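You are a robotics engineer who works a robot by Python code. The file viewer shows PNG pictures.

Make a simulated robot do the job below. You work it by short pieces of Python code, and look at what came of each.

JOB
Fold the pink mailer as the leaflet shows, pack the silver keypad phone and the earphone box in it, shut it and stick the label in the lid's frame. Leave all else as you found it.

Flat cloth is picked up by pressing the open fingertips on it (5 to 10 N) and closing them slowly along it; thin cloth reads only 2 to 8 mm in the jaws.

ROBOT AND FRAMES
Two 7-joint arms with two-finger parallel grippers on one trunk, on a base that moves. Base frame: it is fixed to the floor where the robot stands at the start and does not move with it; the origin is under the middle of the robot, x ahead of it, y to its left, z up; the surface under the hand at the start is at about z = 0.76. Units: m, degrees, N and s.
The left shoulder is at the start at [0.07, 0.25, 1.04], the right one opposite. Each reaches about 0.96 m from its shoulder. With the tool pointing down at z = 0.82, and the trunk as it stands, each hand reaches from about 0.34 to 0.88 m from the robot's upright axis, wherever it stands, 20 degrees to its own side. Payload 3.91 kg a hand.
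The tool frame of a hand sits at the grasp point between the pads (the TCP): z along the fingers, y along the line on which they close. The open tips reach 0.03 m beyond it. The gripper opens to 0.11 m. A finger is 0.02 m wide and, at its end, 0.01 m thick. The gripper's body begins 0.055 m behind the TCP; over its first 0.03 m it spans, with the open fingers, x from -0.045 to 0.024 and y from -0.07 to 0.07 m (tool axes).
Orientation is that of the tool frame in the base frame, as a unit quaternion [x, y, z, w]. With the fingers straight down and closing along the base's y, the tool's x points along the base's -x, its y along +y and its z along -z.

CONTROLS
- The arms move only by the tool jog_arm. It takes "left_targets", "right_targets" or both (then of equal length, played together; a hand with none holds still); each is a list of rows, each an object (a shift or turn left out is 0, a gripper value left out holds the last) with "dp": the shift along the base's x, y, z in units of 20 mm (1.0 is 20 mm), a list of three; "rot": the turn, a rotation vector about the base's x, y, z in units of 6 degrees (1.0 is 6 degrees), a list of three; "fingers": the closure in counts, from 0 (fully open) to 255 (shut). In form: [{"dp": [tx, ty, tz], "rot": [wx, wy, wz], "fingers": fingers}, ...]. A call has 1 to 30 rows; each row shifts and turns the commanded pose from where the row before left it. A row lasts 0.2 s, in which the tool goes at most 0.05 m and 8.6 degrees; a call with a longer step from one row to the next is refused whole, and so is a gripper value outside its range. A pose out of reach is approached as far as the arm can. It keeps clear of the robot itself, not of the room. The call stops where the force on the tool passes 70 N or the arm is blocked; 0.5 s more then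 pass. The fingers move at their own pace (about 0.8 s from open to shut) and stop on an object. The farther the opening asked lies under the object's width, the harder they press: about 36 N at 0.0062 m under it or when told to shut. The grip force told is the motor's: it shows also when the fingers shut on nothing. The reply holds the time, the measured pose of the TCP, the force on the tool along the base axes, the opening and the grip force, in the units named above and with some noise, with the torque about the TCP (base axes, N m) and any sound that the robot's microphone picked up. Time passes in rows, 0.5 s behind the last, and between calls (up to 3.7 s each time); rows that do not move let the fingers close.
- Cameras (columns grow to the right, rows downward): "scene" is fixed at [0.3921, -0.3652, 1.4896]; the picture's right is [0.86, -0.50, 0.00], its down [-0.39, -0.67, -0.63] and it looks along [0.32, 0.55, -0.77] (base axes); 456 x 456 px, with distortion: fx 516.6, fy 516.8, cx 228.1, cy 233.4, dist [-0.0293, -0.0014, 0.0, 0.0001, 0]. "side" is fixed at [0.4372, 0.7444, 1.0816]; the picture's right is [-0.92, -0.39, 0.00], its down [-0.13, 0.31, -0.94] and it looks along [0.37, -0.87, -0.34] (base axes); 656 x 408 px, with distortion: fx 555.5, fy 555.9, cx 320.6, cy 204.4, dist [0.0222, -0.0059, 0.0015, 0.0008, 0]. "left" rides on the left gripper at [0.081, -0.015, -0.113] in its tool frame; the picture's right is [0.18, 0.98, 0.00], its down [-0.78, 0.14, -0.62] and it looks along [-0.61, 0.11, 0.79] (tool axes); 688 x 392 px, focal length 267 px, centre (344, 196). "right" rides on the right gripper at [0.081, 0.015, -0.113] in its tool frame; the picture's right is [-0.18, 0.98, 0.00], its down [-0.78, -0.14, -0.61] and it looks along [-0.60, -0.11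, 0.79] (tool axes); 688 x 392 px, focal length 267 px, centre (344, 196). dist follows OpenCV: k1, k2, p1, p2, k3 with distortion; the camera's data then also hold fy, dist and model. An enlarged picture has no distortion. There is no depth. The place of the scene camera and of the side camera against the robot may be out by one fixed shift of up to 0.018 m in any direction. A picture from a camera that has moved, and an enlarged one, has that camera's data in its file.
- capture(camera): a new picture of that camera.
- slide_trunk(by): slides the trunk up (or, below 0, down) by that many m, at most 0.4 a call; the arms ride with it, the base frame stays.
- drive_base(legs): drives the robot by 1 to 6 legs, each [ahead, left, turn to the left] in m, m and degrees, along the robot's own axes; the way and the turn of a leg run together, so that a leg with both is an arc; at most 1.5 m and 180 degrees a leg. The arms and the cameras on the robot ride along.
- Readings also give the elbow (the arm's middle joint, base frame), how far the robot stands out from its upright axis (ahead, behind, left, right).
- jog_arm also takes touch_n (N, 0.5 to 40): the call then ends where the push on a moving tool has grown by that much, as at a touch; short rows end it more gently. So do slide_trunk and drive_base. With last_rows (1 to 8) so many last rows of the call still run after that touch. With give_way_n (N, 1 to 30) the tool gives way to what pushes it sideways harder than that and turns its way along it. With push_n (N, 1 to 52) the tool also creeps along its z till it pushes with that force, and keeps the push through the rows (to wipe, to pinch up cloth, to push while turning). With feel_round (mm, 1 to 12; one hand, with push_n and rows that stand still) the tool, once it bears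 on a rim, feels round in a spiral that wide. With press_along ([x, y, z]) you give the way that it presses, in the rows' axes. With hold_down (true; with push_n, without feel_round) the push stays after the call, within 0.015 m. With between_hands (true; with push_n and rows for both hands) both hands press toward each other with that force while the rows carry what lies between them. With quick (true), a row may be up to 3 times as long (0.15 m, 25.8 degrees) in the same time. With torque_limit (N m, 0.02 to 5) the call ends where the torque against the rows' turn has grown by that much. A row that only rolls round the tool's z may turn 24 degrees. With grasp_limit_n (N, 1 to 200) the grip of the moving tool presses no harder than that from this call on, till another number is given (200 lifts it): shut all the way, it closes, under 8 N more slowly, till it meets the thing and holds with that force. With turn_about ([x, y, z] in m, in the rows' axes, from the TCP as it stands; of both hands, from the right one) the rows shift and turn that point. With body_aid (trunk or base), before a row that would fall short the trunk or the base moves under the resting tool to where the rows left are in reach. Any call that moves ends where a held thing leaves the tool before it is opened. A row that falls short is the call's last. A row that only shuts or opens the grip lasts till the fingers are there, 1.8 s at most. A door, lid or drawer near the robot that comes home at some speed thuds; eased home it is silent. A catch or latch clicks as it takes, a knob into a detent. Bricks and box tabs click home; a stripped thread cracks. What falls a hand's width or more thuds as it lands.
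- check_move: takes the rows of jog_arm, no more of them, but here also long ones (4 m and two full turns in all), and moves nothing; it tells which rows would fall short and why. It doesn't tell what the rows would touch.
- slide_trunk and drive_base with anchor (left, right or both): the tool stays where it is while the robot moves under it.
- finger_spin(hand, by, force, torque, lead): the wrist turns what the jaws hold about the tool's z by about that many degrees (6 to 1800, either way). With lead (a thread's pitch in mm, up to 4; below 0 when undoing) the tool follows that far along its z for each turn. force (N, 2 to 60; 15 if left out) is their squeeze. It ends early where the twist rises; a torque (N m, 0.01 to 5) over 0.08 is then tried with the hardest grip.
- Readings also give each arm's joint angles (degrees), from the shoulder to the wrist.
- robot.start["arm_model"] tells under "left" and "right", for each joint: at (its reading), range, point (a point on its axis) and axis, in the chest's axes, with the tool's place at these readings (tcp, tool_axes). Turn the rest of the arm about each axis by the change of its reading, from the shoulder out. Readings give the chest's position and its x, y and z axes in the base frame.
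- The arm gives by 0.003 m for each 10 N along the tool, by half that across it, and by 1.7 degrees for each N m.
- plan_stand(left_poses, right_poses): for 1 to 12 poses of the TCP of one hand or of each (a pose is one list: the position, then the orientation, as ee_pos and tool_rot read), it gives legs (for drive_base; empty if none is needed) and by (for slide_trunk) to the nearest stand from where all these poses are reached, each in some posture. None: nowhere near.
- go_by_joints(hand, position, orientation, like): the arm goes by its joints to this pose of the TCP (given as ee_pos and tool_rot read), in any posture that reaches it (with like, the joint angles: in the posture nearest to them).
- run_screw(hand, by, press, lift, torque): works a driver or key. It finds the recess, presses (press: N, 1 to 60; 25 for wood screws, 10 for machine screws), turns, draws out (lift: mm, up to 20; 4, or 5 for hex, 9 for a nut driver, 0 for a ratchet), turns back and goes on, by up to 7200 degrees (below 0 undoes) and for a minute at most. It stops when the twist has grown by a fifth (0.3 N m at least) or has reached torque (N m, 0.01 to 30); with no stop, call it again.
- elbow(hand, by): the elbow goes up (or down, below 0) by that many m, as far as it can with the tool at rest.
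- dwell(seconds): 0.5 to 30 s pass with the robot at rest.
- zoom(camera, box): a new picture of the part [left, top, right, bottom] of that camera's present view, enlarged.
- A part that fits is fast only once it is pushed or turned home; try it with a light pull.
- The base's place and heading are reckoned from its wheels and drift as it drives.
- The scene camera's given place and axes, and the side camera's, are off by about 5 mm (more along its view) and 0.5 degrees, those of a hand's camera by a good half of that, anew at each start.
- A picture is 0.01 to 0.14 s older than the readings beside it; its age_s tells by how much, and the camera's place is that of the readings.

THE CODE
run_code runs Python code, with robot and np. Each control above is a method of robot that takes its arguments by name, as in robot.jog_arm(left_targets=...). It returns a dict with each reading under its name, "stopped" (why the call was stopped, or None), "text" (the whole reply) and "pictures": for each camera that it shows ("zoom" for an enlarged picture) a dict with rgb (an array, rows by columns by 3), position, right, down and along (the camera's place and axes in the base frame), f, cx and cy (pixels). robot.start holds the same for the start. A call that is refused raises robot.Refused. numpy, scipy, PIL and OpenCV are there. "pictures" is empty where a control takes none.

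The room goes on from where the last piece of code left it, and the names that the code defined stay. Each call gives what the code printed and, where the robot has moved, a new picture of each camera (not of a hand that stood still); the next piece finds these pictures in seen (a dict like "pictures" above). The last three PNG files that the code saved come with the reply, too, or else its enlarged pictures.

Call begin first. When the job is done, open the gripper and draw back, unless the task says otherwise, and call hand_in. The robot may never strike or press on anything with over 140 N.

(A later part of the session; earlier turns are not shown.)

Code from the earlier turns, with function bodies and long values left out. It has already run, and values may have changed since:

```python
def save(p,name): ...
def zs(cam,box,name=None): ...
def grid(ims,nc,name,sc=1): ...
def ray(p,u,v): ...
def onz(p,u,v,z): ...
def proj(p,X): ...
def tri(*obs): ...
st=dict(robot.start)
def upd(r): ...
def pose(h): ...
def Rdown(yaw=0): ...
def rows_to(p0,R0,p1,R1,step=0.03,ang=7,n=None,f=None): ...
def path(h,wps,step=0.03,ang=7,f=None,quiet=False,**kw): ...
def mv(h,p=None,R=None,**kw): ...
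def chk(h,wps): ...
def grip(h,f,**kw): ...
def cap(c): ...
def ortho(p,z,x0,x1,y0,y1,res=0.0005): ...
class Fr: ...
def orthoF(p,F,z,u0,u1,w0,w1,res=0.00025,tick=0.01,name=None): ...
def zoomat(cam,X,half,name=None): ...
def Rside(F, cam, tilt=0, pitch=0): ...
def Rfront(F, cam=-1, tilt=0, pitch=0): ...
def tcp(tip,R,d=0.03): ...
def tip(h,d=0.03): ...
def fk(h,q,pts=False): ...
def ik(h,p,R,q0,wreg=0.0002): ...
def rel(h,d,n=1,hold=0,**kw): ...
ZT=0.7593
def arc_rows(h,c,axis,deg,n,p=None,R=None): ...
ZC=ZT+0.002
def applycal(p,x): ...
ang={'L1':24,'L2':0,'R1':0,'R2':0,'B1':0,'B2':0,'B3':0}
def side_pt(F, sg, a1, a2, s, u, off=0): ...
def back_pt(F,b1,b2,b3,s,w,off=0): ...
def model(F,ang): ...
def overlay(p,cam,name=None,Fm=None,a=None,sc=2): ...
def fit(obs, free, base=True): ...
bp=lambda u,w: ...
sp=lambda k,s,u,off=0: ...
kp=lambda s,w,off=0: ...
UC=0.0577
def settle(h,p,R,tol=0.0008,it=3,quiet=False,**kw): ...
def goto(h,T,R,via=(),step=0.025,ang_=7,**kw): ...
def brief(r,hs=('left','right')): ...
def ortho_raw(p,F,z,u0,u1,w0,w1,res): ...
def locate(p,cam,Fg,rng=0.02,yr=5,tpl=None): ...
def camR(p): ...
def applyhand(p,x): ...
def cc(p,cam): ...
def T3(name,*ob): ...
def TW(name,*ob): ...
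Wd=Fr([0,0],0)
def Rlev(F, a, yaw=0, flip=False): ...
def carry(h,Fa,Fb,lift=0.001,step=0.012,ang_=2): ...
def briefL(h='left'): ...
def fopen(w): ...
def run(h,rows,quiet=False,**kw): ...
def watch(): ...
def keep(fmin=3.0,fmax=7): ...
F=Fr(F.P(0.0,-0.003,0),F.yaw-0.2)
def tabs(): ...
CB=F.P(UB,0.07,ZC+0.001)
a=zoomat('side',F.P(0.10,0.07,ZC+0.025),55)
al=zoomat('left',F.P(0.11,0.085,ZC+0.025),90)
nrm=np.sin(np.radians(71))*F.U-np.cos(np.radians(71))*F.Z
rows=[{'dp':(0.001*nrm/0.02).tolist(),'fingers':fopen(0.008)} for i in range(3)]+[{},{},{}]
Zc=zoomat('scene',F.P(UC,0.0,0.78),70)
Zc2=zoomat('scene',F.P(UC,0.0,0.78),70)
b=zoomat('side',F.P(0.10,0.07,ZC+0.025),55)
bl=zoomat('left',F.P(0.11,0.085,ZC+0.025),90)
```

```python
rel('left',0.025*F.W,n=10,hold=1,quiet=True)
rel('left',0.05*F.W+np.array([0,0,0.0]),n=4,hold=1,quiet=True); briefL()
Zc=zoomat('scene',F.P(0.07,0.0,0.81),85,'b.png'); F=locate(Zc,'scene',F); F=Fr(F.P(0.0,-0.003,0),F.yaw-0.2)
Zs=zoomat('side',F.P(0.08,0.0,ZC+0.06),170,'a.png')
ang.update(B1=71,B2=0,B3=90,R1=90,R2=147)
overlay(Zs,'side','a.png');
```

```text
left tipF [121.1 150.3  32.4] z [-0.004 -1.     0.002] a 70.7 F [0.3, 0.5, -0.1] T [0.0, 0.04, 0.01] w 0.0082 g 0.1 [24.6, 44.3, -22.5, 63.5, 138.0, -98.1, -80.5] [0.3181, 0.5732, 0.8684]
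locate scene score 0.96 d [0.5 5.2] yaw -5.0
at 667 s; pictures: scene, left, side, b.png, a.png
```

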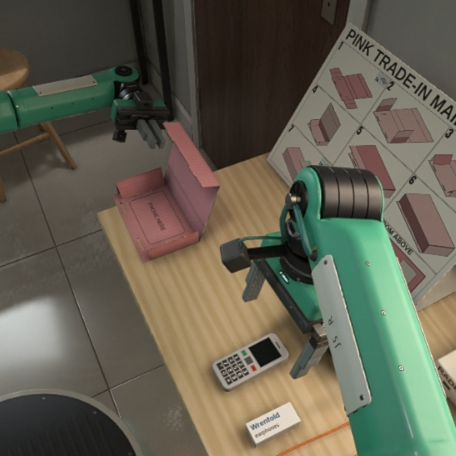

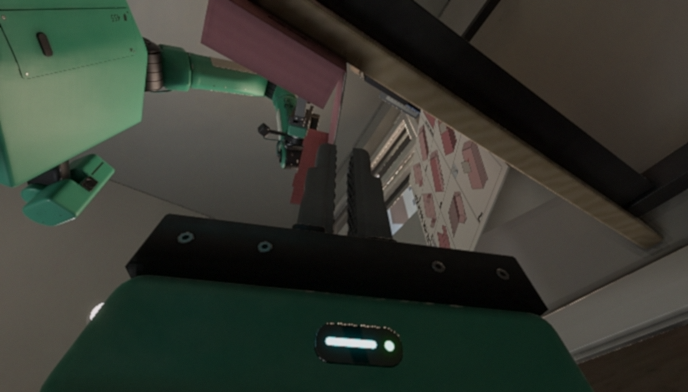

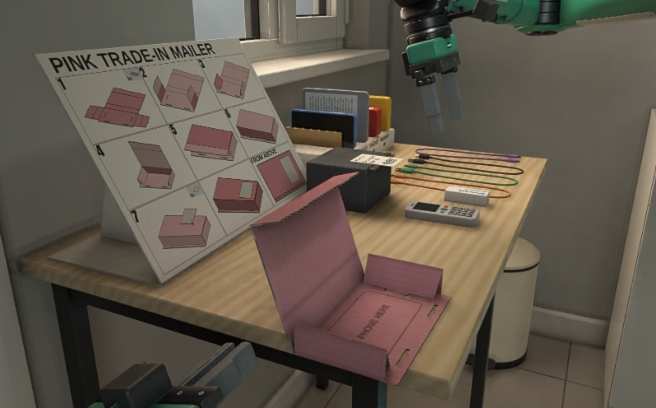

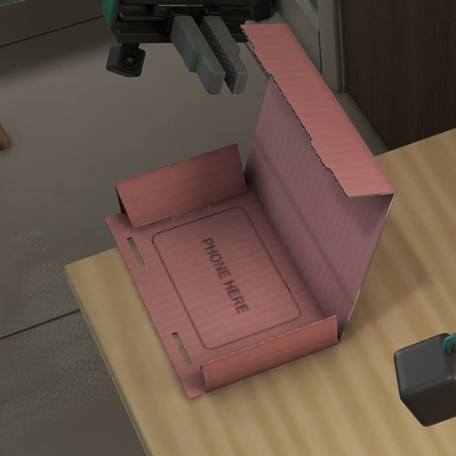

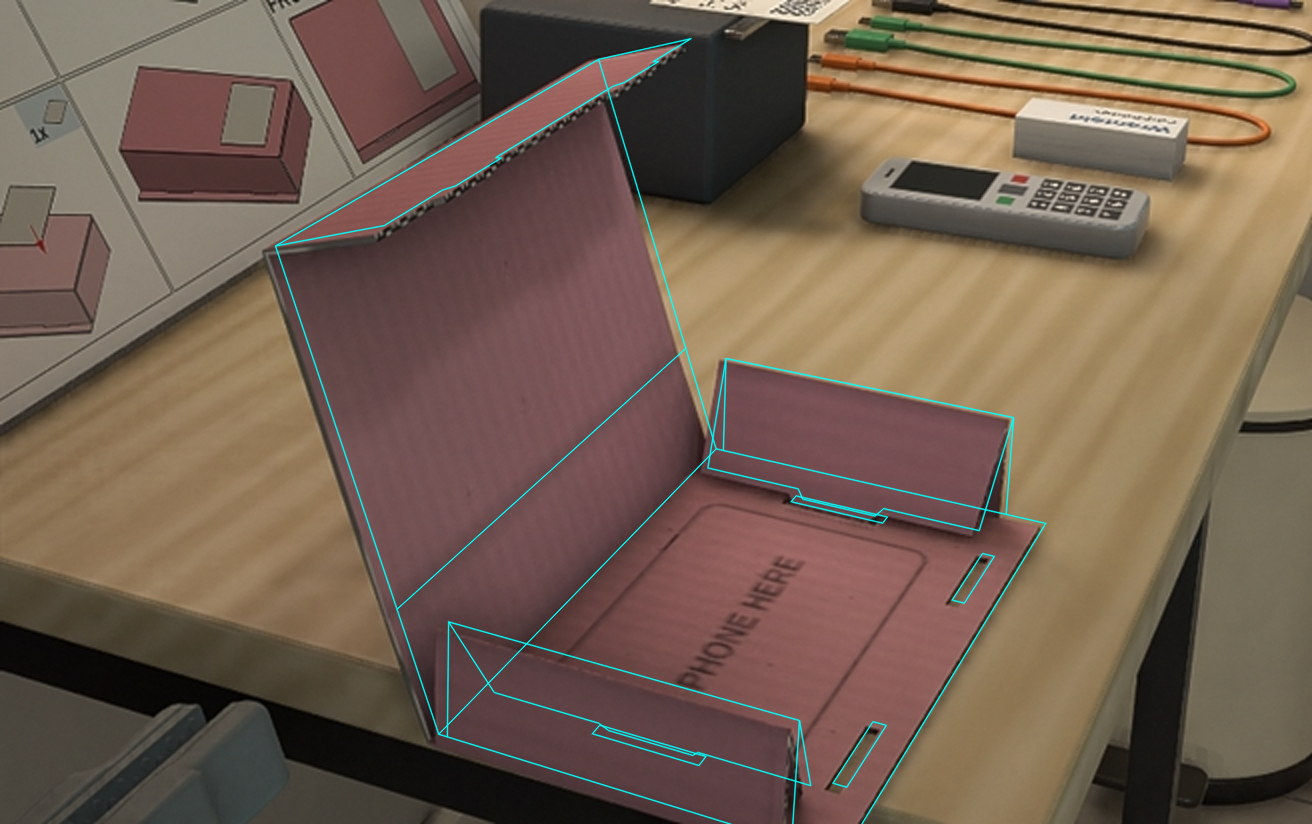

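```python
rel('left',0.03*F.W,n=2,quiet=True)
Rp=Rdown(-1.3); PH=np.array([0.5825,-0.0855,ZT+0.003])
grip('right',fopen(0.072),quiet=True)
goto('right',PH+[0,0,0.06],Rp,it=0,quiet=True)
goto('right',PH+[0,0,0.022],Rp,quiet=True); print(tip('right'),st['right_joint angles'],st['right_elbow'])
PR=zoomat('right',PH,200,'b.png')
orthoF(PR,Wd,ZT+0.0155,0.51,0.67,-0.15,-0.02,res=0.00025,name='a.png');
Rq=Rdown(F.yaw-90)
chk('right',[(tcp(PH+[0,0,0.1],Rp),Rp),(tcp(F.P(0.02,-0.15,0.86),Rq),Rq),(tcp(F.P(0.025,0,0.83),Rq),Rq),(tcp(F.P(0.047,0,0.764),Rq),Rq)]);
```

```text
[ 0.5819 -0.0868  0.7853] [70.8, 40.0, -86.9, 117.4, -107.1, 88.8, -101.5] [0.4817, -0.4435, 1.0265]
every row is in reach
at 673 s; pictures: scene, right, left, side, b.png, a.png
```

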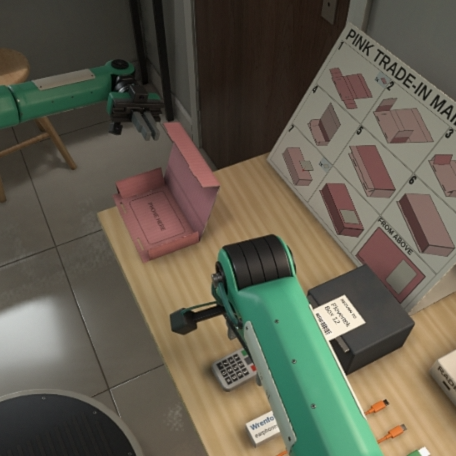

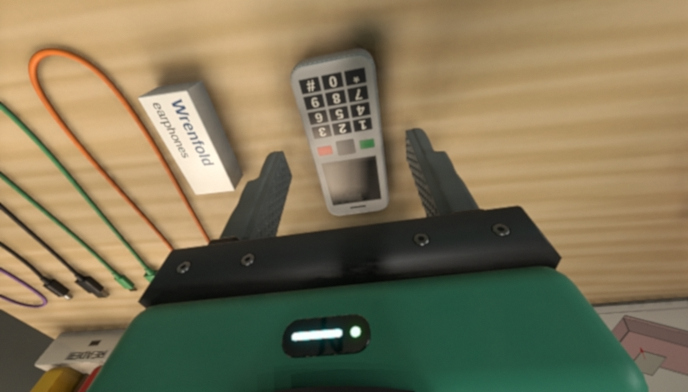

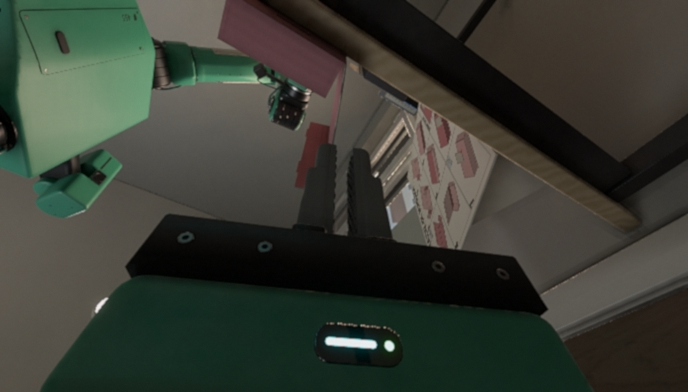

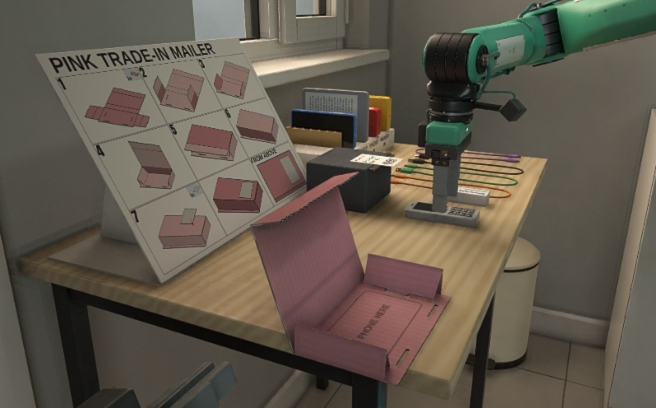

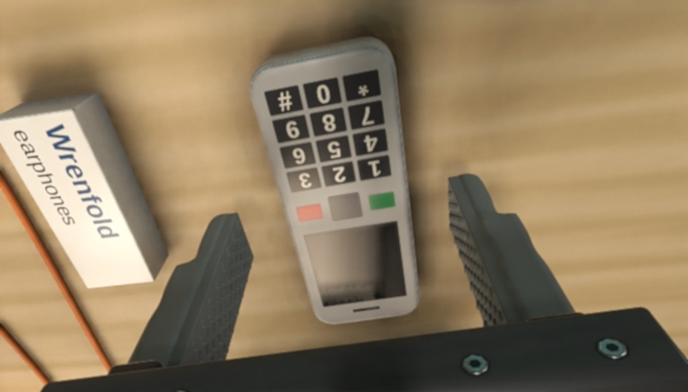

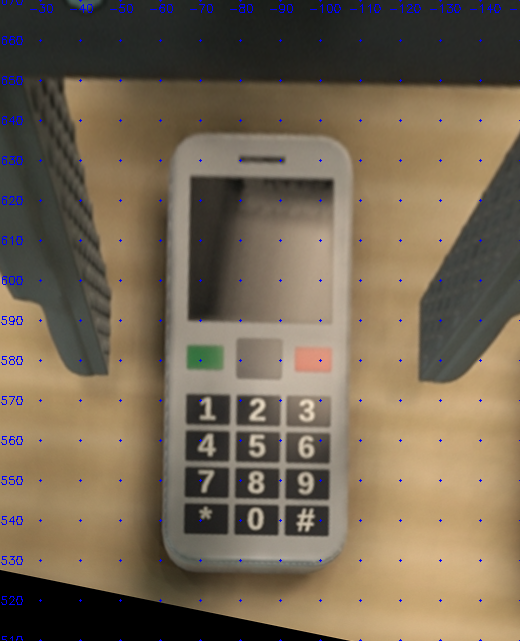

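```python
PH=np.array([0.584,-0.0845,ZT+0.003])
r=mv('right',tcp(PH,Rp),Rp,step=0.005,touch_n=5,quiet=True)
settle('right',tcp(PH,Rp),Rp,quiet=True); print(tip('right'),st['right_contact_force'])
grip('right',255,grasp_limit_n=15); run('right',[{},{}],quiet=True)
assert 0.04<st['right_width']<0.052
ZG=tip('right')[2]-ZT
rel('right',[0,0,0.07],n=7,hold=3)
goto('right',F.P(0.022,0,0.825),Rq,via=[(F.P(0.02,-0.16,0.84),Rq)],it=1,step=0.02,ang_=6)
PR=zoomat('right',F.P(0.04,0,ZC),260,'b.png'); zoomat('side',F.P(0.06,0,ZC+0.06),170,'a.png');
```

```text
[ 0.5837 -0.084   0.7631] [0.8, 0.0, 0.1]
right tipF [  81.6 -332.6  761.9] tilt 0.0 pitch 0.5 yF [-0.069  0.998 -0.   ] F [1.0, -0.1, -0.1] T [0.0, 0.04, 0.0] w 0.0476 g 12.8
right tipF [  81.6 -332.7  831.7] tilt 0.0 pitch 0.5 yF [-0.069  0.998 -0.   ] F [0.1, 0.1, -0.8] T [-0.03, 0.01, 0.02] w 0.0476 g 12.5
right tipF [ 22.5   1.6 825.6] tilt 0.2 pitch 0.1 yF [ 1.     0.004 -0.001] F [0.0, 0.1, -0.1] T [-0.02, -0.02, -0.01] w 0.0476 g 12.4
at 687 s; pictures: scene, right, side, b.png, a.png
```

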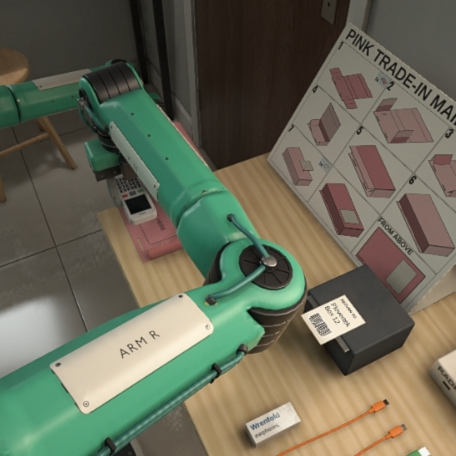

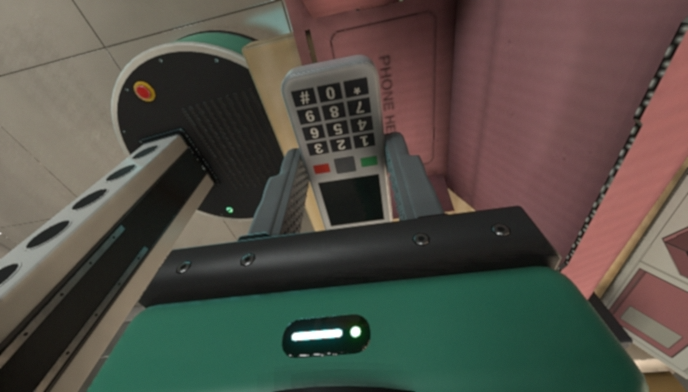

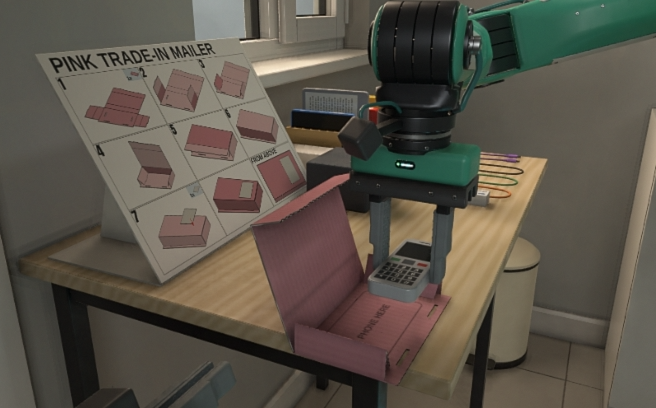

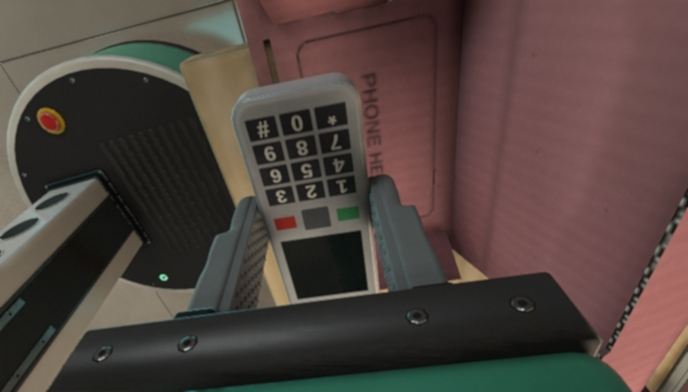

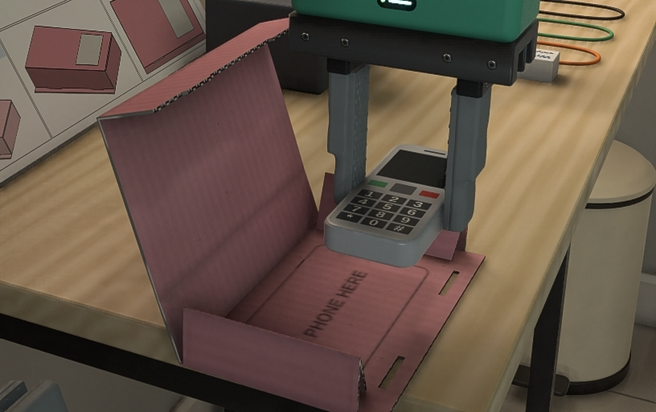

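```python
goto('right',F.P(0.03,0,ZC+ZG+0.03),Rq,it=0,step=0.01,quiet=True)
goto('right',F.P(0.040,0,ZC+ZG+0.008),Rq,step=0.005)
PR=zoomat('right',F.P(0.05,0.01,ZC),230,'b.png')
a=orthoF(PR,F,ZC,-0.01,0.12,-0.09,0.10,res=0.00025); b=orthoF(PR,F,ZC+0.008+0.0155,-0.01,0.12,-0.09,0.10,res=0.00025)
grid([a,b],2,'a.png'); zoomat('side',F.P(0.06,0,ZC+0.07),170,'c.png');
```

```text
right tipF [ 39.5   0.9 770.7] tilt 0.0 pitch 0.0 yF [1.    0.004 0.   ] F [0.2, -0.3, -1.6] T [0.02, -0.01, -0.02] w 0.0476 g 12.3
at 691 s; pictures: scene, right, side, b.png, a.png, c.png
```

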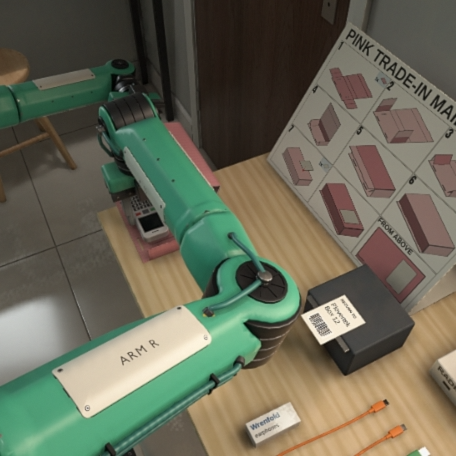

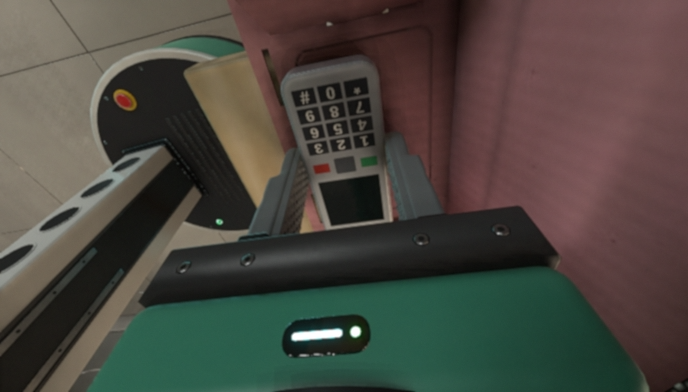

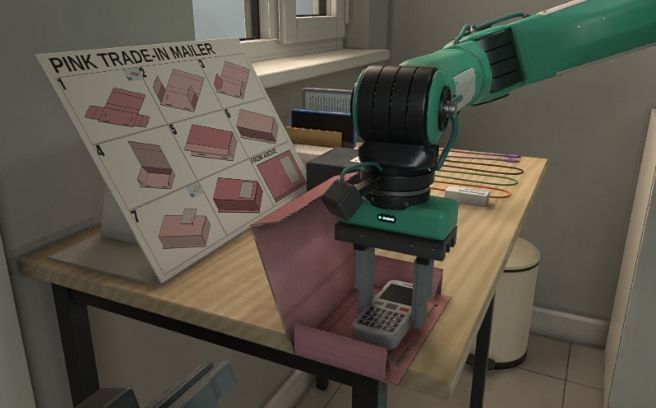

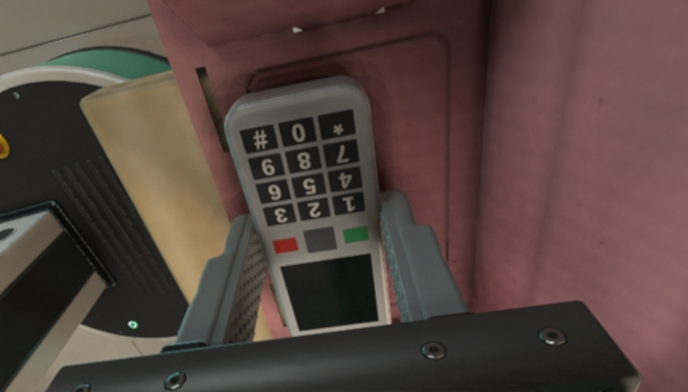

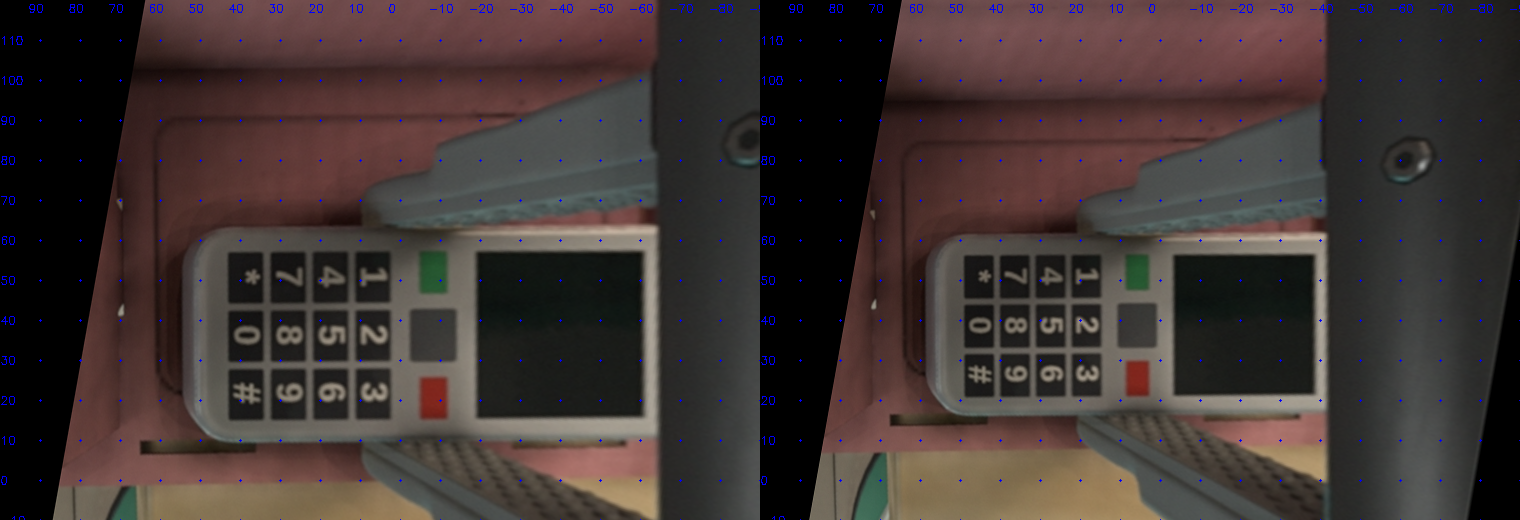

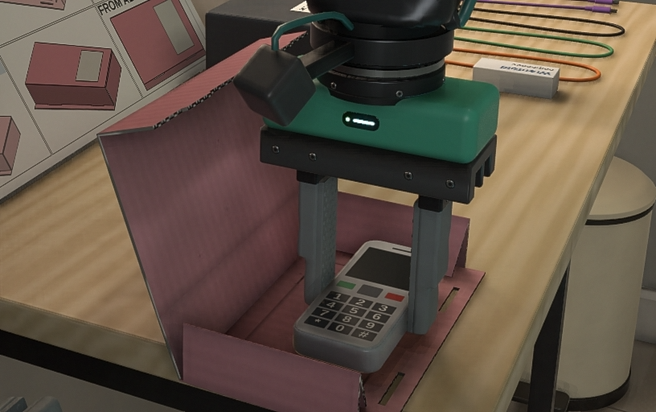

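```python
goto('right',F.P(0.0468,0.0008,ZC+ZG+0.004),Rq,step=0.003)
r=rel('right',[0,0,-0.007],n=10,touch_n=2.5)
run('right',[{},{}])
grip('right',fopen(0.058)); run('right',[{}],quiet=True)
rel('right',[0,0,0.025],n=5,quiet=True)
goto('right',F.P(0.025,0,0.82),Rq,it=0,step=0.01)
PR=zoomat('right',F.P(0.05,0.0,ZC),230,'b.png'); zoomat('side',F.P(0.06,0,ZC+0.02),100,'c.png');
a=orthoF(PR,F,ZC,-0.01,0.12,-0.09,0.10,res=0.00025); b=orthoF(PR,F,ZC+0.0155,-0.01,0.12,-0.09,0.10,res=0.00025)
grid([a,b],2,'a.png')
```

```text
right tipF [ 46.5  -0.1 767.8] tilt -0.4 pitch 0.1 yF [ 1.    -0.007 -0.002] F [0.6, -0.9, -0.4] T [0.01, 0.01, -0.02] w 0.0476 g 12.5
right tipF [ 45.6   1.7 763.2] tilt -0.4 pitch 0.1 yF [ 1.    -0.005 -0.002] F [-0.4, -0.3, 0.0] T [0.03, -0.01, 0.02] w 0.0476 g 12.6
  >> ["stopped in row 7 (right hand): the force on the tool changed by as much as was asked; the commanded pose now lies on the row's line, as far along as the tool got"]
right tipF [ 45.7  -0.2 763.5] tilt -0.4 pitch 0.1 yF [ 1.    -0.005 -0.002] F [0.2, 0.0, 0.6] T [0.01, 0.01, -0.02] w 0.0476 g 12.7
right tipF [ 45.1   0.2 763.4] tilt -0.4 pitch 0.1 yF [ 1.    -0.007 -0.002] F [0.4, -0.9, -0.8] T [0.01, 0.03, 0.0] w 0.0575 g 0.1
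right tipF [ 26.    0.2 820. ] tilt 0.5 pitch -0.2 yF [1.    0.004 0.003] F [0.0, 0.1, 0.3] T [-0.01, 0.03, 0.01] w 0.0575 g 0.1
at 700 s; pictures: scene, right, side, b.png, c.png, a.png
```

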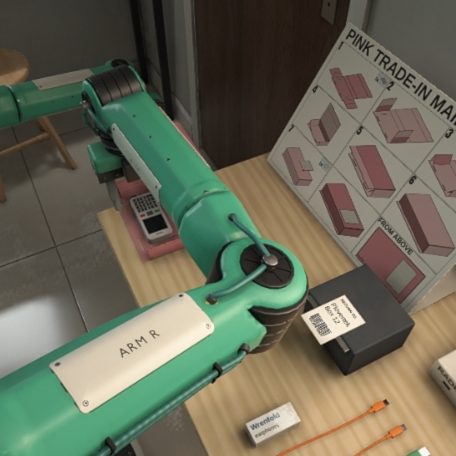

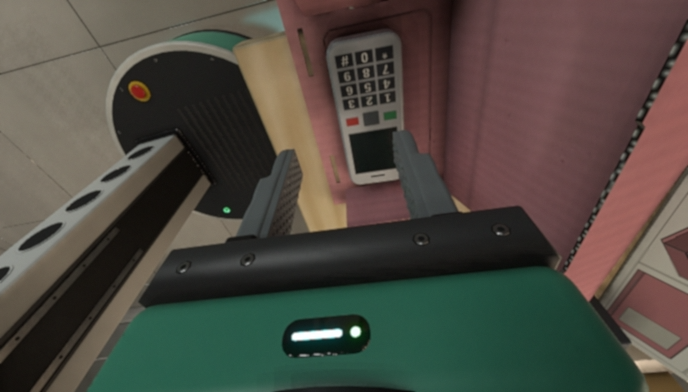

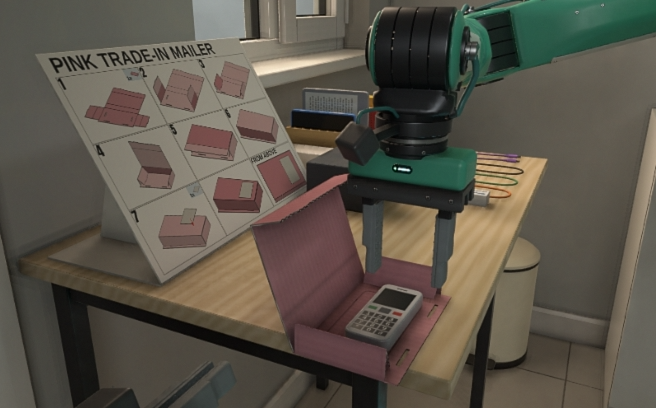

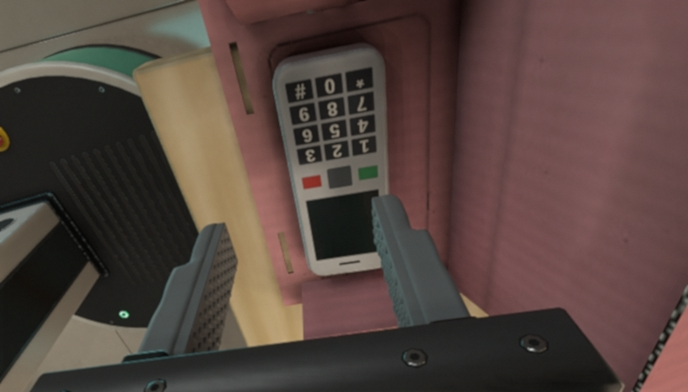

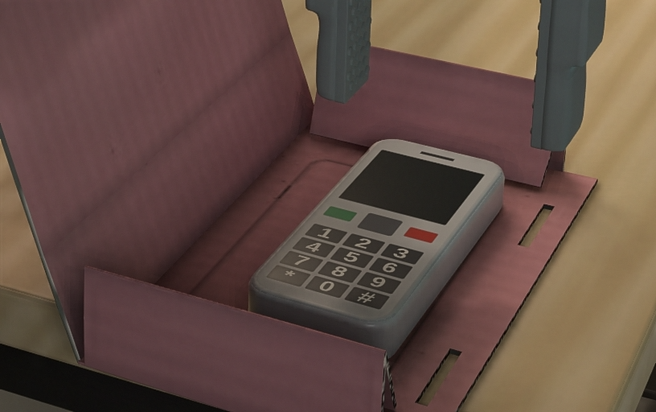

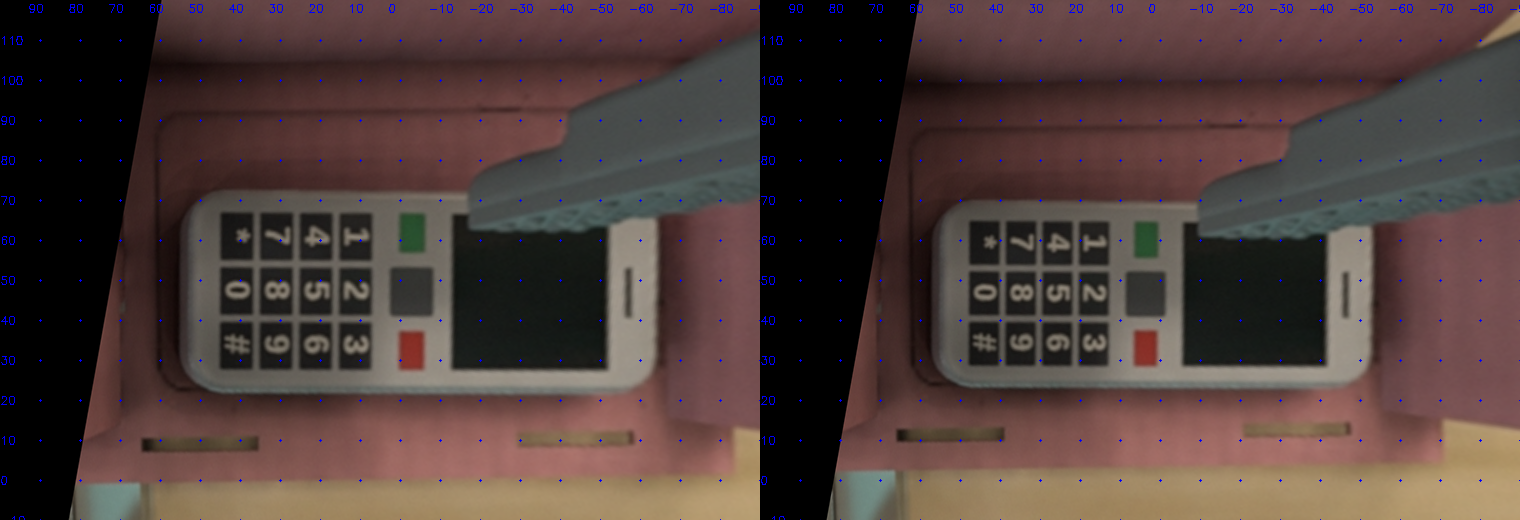

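```python
F=Fr(F.o,F.yaw+0.5)
FE=Fr([0.5615,-0.1785],-3.8)
Re=Rside(FE,1,18); TE=FE.P(0,-0.003,ZT+0.006)
grip('right',fopen(0.088),quiet=True)
goto('right',F.P(0.02,-0.16,0.85),Rq,it=0,quiet=True)
chk('right',[(tcp(TE+[0,0,0.07],Re),Re),(tcp(TE,Re),Re)])
goto('right',TE+[0,0,0.07],Re,it=0,quiet=True)
goto('right',TE+[0,0,0.025],Re,quiet=True); print(tip('right'),st['right_joint angles'],st['right_elbow'])
PR=zoomat('right',TE,200,'b.png')
orthoF(PR,FE,ZT+0.020,-0.07,0.07,-0.06,0.06,res=0.0002,name='a.png'); zoomat('side',TE,60,'c.png');
```

```text
every row is in reach
[ 0.5599 -0.1823  0.791 ] [79.8, 44.7, -99.0, 121.6, -107.2, 98.1, -7.3] [0.4714, -0.4701, 1.0658]
at 708 s; pictures: scene, right, side, b.png, a.png, c.png
```

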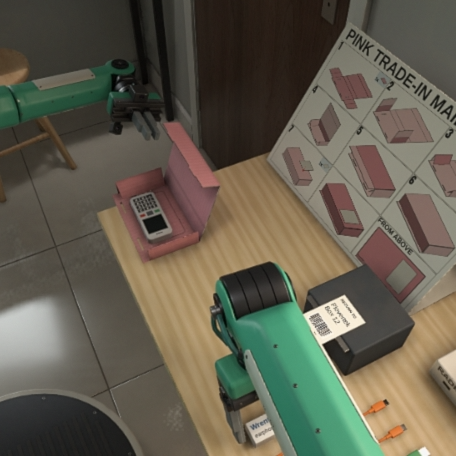

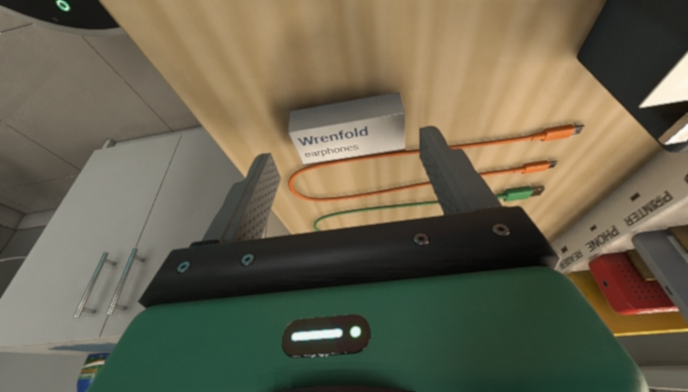

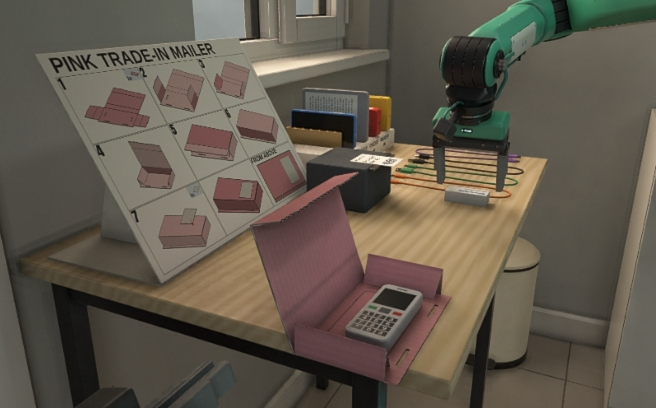

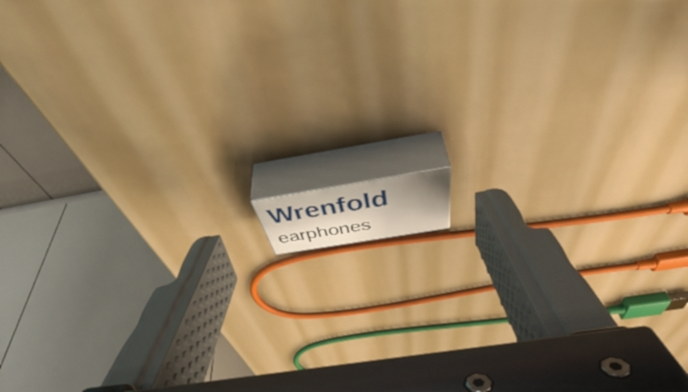

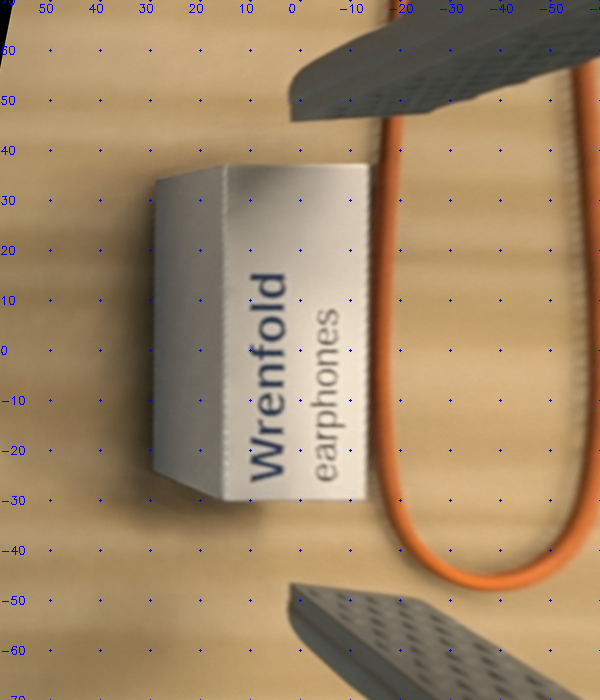

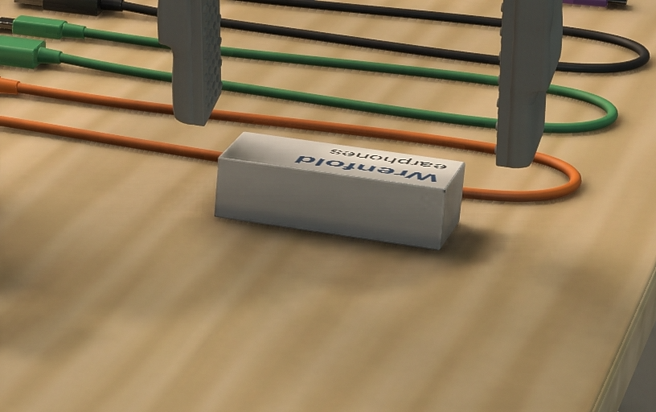

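```python
FE=Fr(FE.P(0.0025,-0.001,0),FE.yaw); TE=FE.P(0,-0.003,ZT+0.006)
goto('right',TE+[0,0,0.022],Re,it=0,quiet=True)
r=mv('right',tcp(TE,Re),Re,step=0.004,touch_n=5,quiet=True)
settle('right',tcp(TE,Re),Re,quiet=True)
grip('right',255,grasp_limit_n=10); run('right',[{},{}],quiet=True)
assert 0.06<st['right_width']<0.075
loc=FE.inv(tip('right')); print(loc); ZG=loc[2]-ZT
rel('right',[0,0,0.07],n=7,hold=1)
Rb=Rfront(F,-1,0,-18)
def TB_(u,z): return F.P(u-loc[1],0.0,ZC+ZG+z)
chk('right',[(tcp(F.P(0.02,-0.16,0.85),Rb),Rb),(tcp(TB_(0.04,0.05),Rb),Rb),(tcp(TB_(0.087,0.0),Rb),Rb)])
goto('right',TB_(0.04,0.05),Rb,via=[(F.P(0.02,-0.16,0.85),Rb)],it=0,step=0.02,ang_=6)
goto('right',TB_(0.080,0.024),Rb,via=[(TB_(0.05,0.026),Rb)],step=0.008)
PR=zoomat('right',F.P(0.07,0.0,ZC),230,'b.png'); zoomat('side',F.P(0.07,0,ZC+0.05),150,'c.png');
a=orthoF(PR,F,ZC+0.0155,-0.01,0.13,-0.09,0.09,res=0.00025); b=orthoF(PR,F,ZC+0.024+0.020,-0.01,0.13,-0.09,0.09,res=0.00025)
grid([a,b],2,'a.png')
```

```text
right tipF [  67.1 -430.   767.2] tilt 18.0 pitch -0.5 yF [1.    0.017 0.003] F [0.5, 0.8, 1.3] T [0.04, -0.04, 0.0] w 0.0689 g 8.8
[0.0004 0.0002 0.7672]
right tipF [  65.7 -430.4  836.9] tilt 17.9 pitch -0.4 yF [1.    0.014 0.002] F [0.1, 0.5, 0.2] T [0.02, -0.01, -0.03] w 0.0691 g 8.1
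every row is in reach
right tipF [ 40.4  -0.4 820.3] tilt 0.1 pitch -17.9 yF [ 0.001  1.    -0.001] F [0.6, -0.3, 0.3] T [0.0, -0.01, -0.02] w 0.0691 g 8.4
right tipF [ 80.    0.  793.1] tilt 0.2 pitch -18.2 yF [-0.002  1.    -0.003] F [-0.1, 0.3, -0.5] T [0.01, 0.02, -0.01] w 0.0691 g 7.8
at 724 s; pictures: scene, right, side, b.png, c.png, a.png
```

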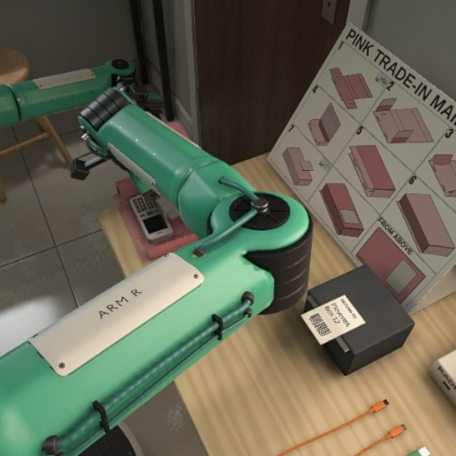

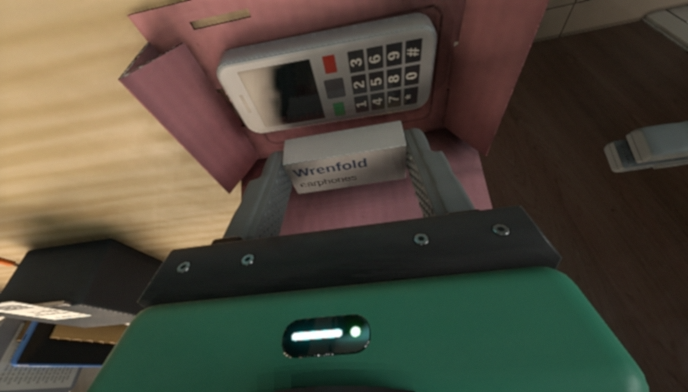

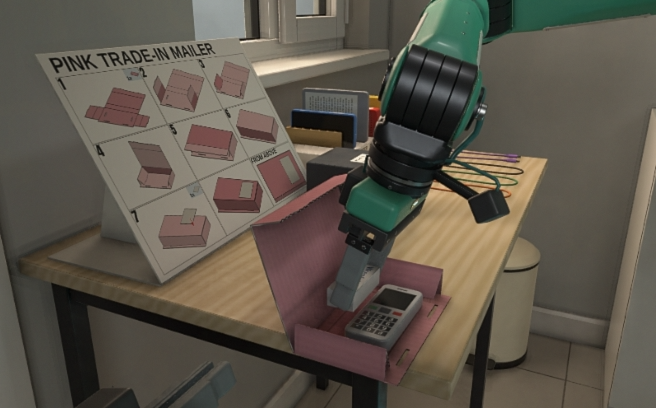

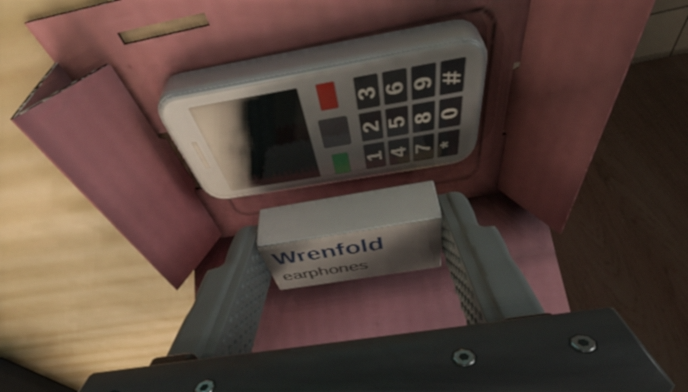

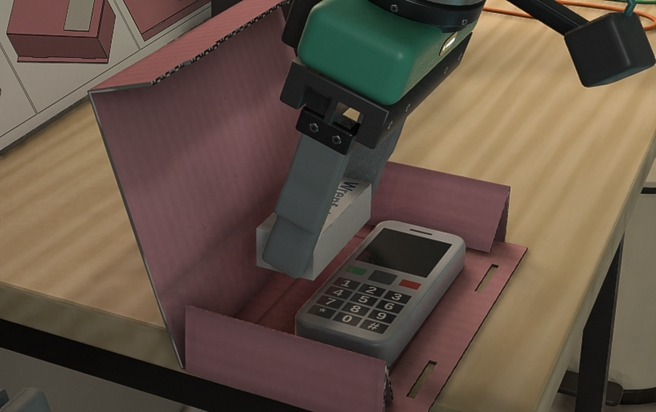

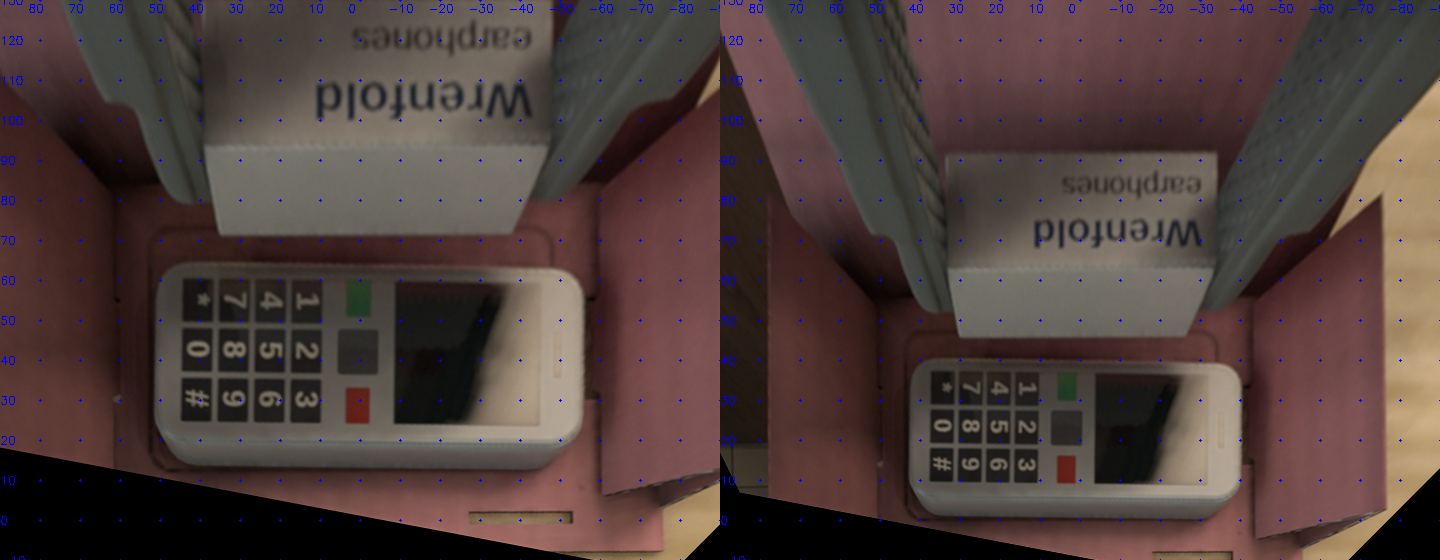

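```python
goto('right',TB_(0.0848,0.020),Rb,step=0.003)
r=mv('right',tcp(TB_(0.0848,-0.004),Rb),Rb,step=0.0015,touch_n=2.5)
run('right',[{},{}]); print('height of box bottom over floor',(tip('right')[2]-ZC-ZG)*1000)
PR=zoomat('right',F.P(0.07,0.0,ZC),200,'b.png'); zoomat('side',F.P(0.07,0,ZC+0.02),100,'c.png');
```

```text
right tipF [ 86.4  -0.5 788.8] tilt 0.0 pitch -17.9 yF [-0.003  1.    -0.002] F [0.0, -0.2, -0.2] T [-0.01, -0.02, -0.01] w 0.0691 g 7.9
right tipF [ 84.5  -0.3 768.2] tilt -0.2 pitch -18.2 yF [-0.003  1.     0.002] F [-0.2, -1.1, 0.8] T [-0.02, -0.04, -0.03] w 0.0691 g 7.9
  >> ["stopped in row 15 (right hand): the force on the tool changed by as much as was asked; the commanded pose now lies on the row's line, as far along as the tool got"]
right tipF [ 84.6  -0.3 768.2] tilt -0.2 pitch -18.2 yF [-0.003  1.     0.002] F [1.2, -0.1, 0.3] T [-0.01, 0.0, 0.02] w 0.0691 g 8.0
height of box bottom over floor -0.9678054400077407
at 730 s; pictures: scene, right, side, b.png, c.png
```

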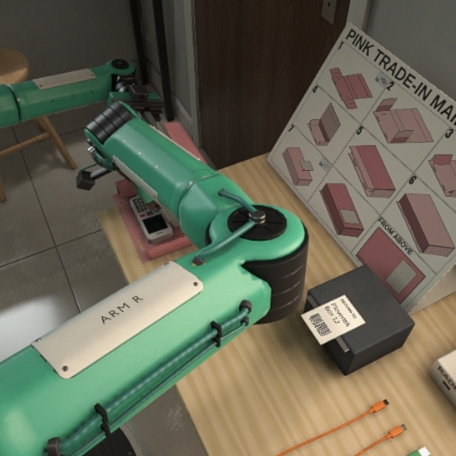

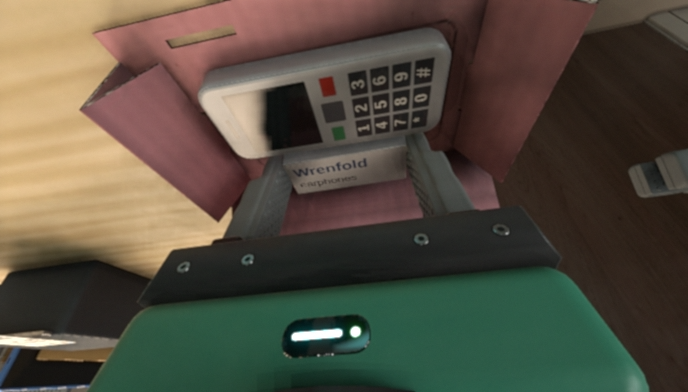

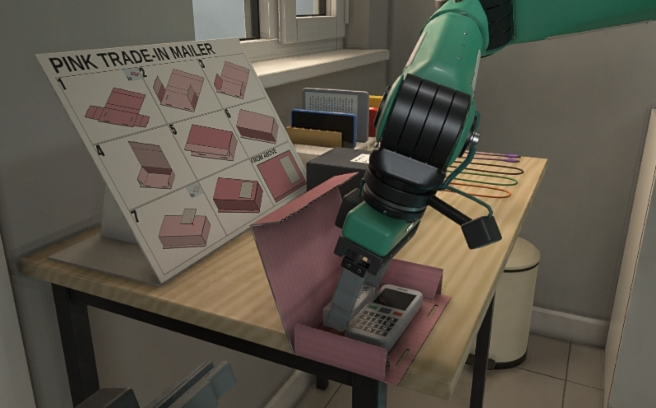

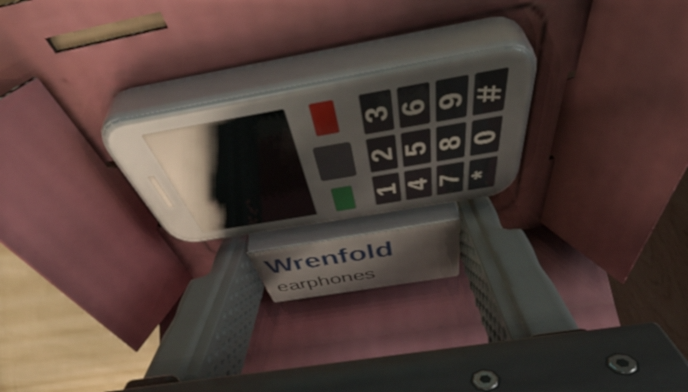

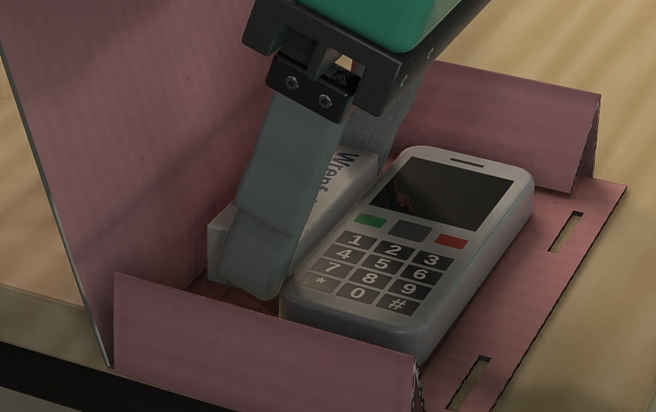

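```python
grip('right',fopen(0.079)); run('right',[{}],quiet=True)
rel('right',[0,0,0.022],n=5,quiet=True)
goto('right',F.P(0.03,0,0.82),Rb,it=0,step=0.012,quiet=True)
goto('right',F.P(0.04,0,0.83),Rfront(F,-1,0,-8),it=0,step=0.012)
PR=zoomat('right',F.P(0.06,0.0,ZC),230,'b.png')
goto('right',F.P(-0.02,-0.25,0.90),Rb,it=0,step=0.025)
Zs=zoomat('side',F.P(0.06,0,ZC+0.02),100,'c.png'); Zc=zoomat('scene',F.P(UC,0.0,0.78),62,'a.png')
```

```text
right tipF [ 82.7  -0.8 768. ] tilt 0.0 pitch -18.0 yF [0.007 1.    0.002] F [-0.2, 0.3, 0.0] T [-0.02, 0.01, -0.03] w 0.079 g 0.1
right tipF [ 40.   -0.4 830.1] tilt 0.1 pitch -8.2 yF [ 0.     1.    -0.002] F [0.7, 0.4, 0.7] T [-0.02, 0.0, -0.02] w 0.079 g 0.1
right tipF [ -21.7 -248.9  900.8] tilt -0.3 pitch -17.8 yF [-0.006  1.     0.004] F [-0.3, 0.1, -0.6] T [-0.02, 0.01, -0.01] w 0.079 g 0.1
at 738 s; pictures: scene, right, side, b.png, c.png, a.png
```

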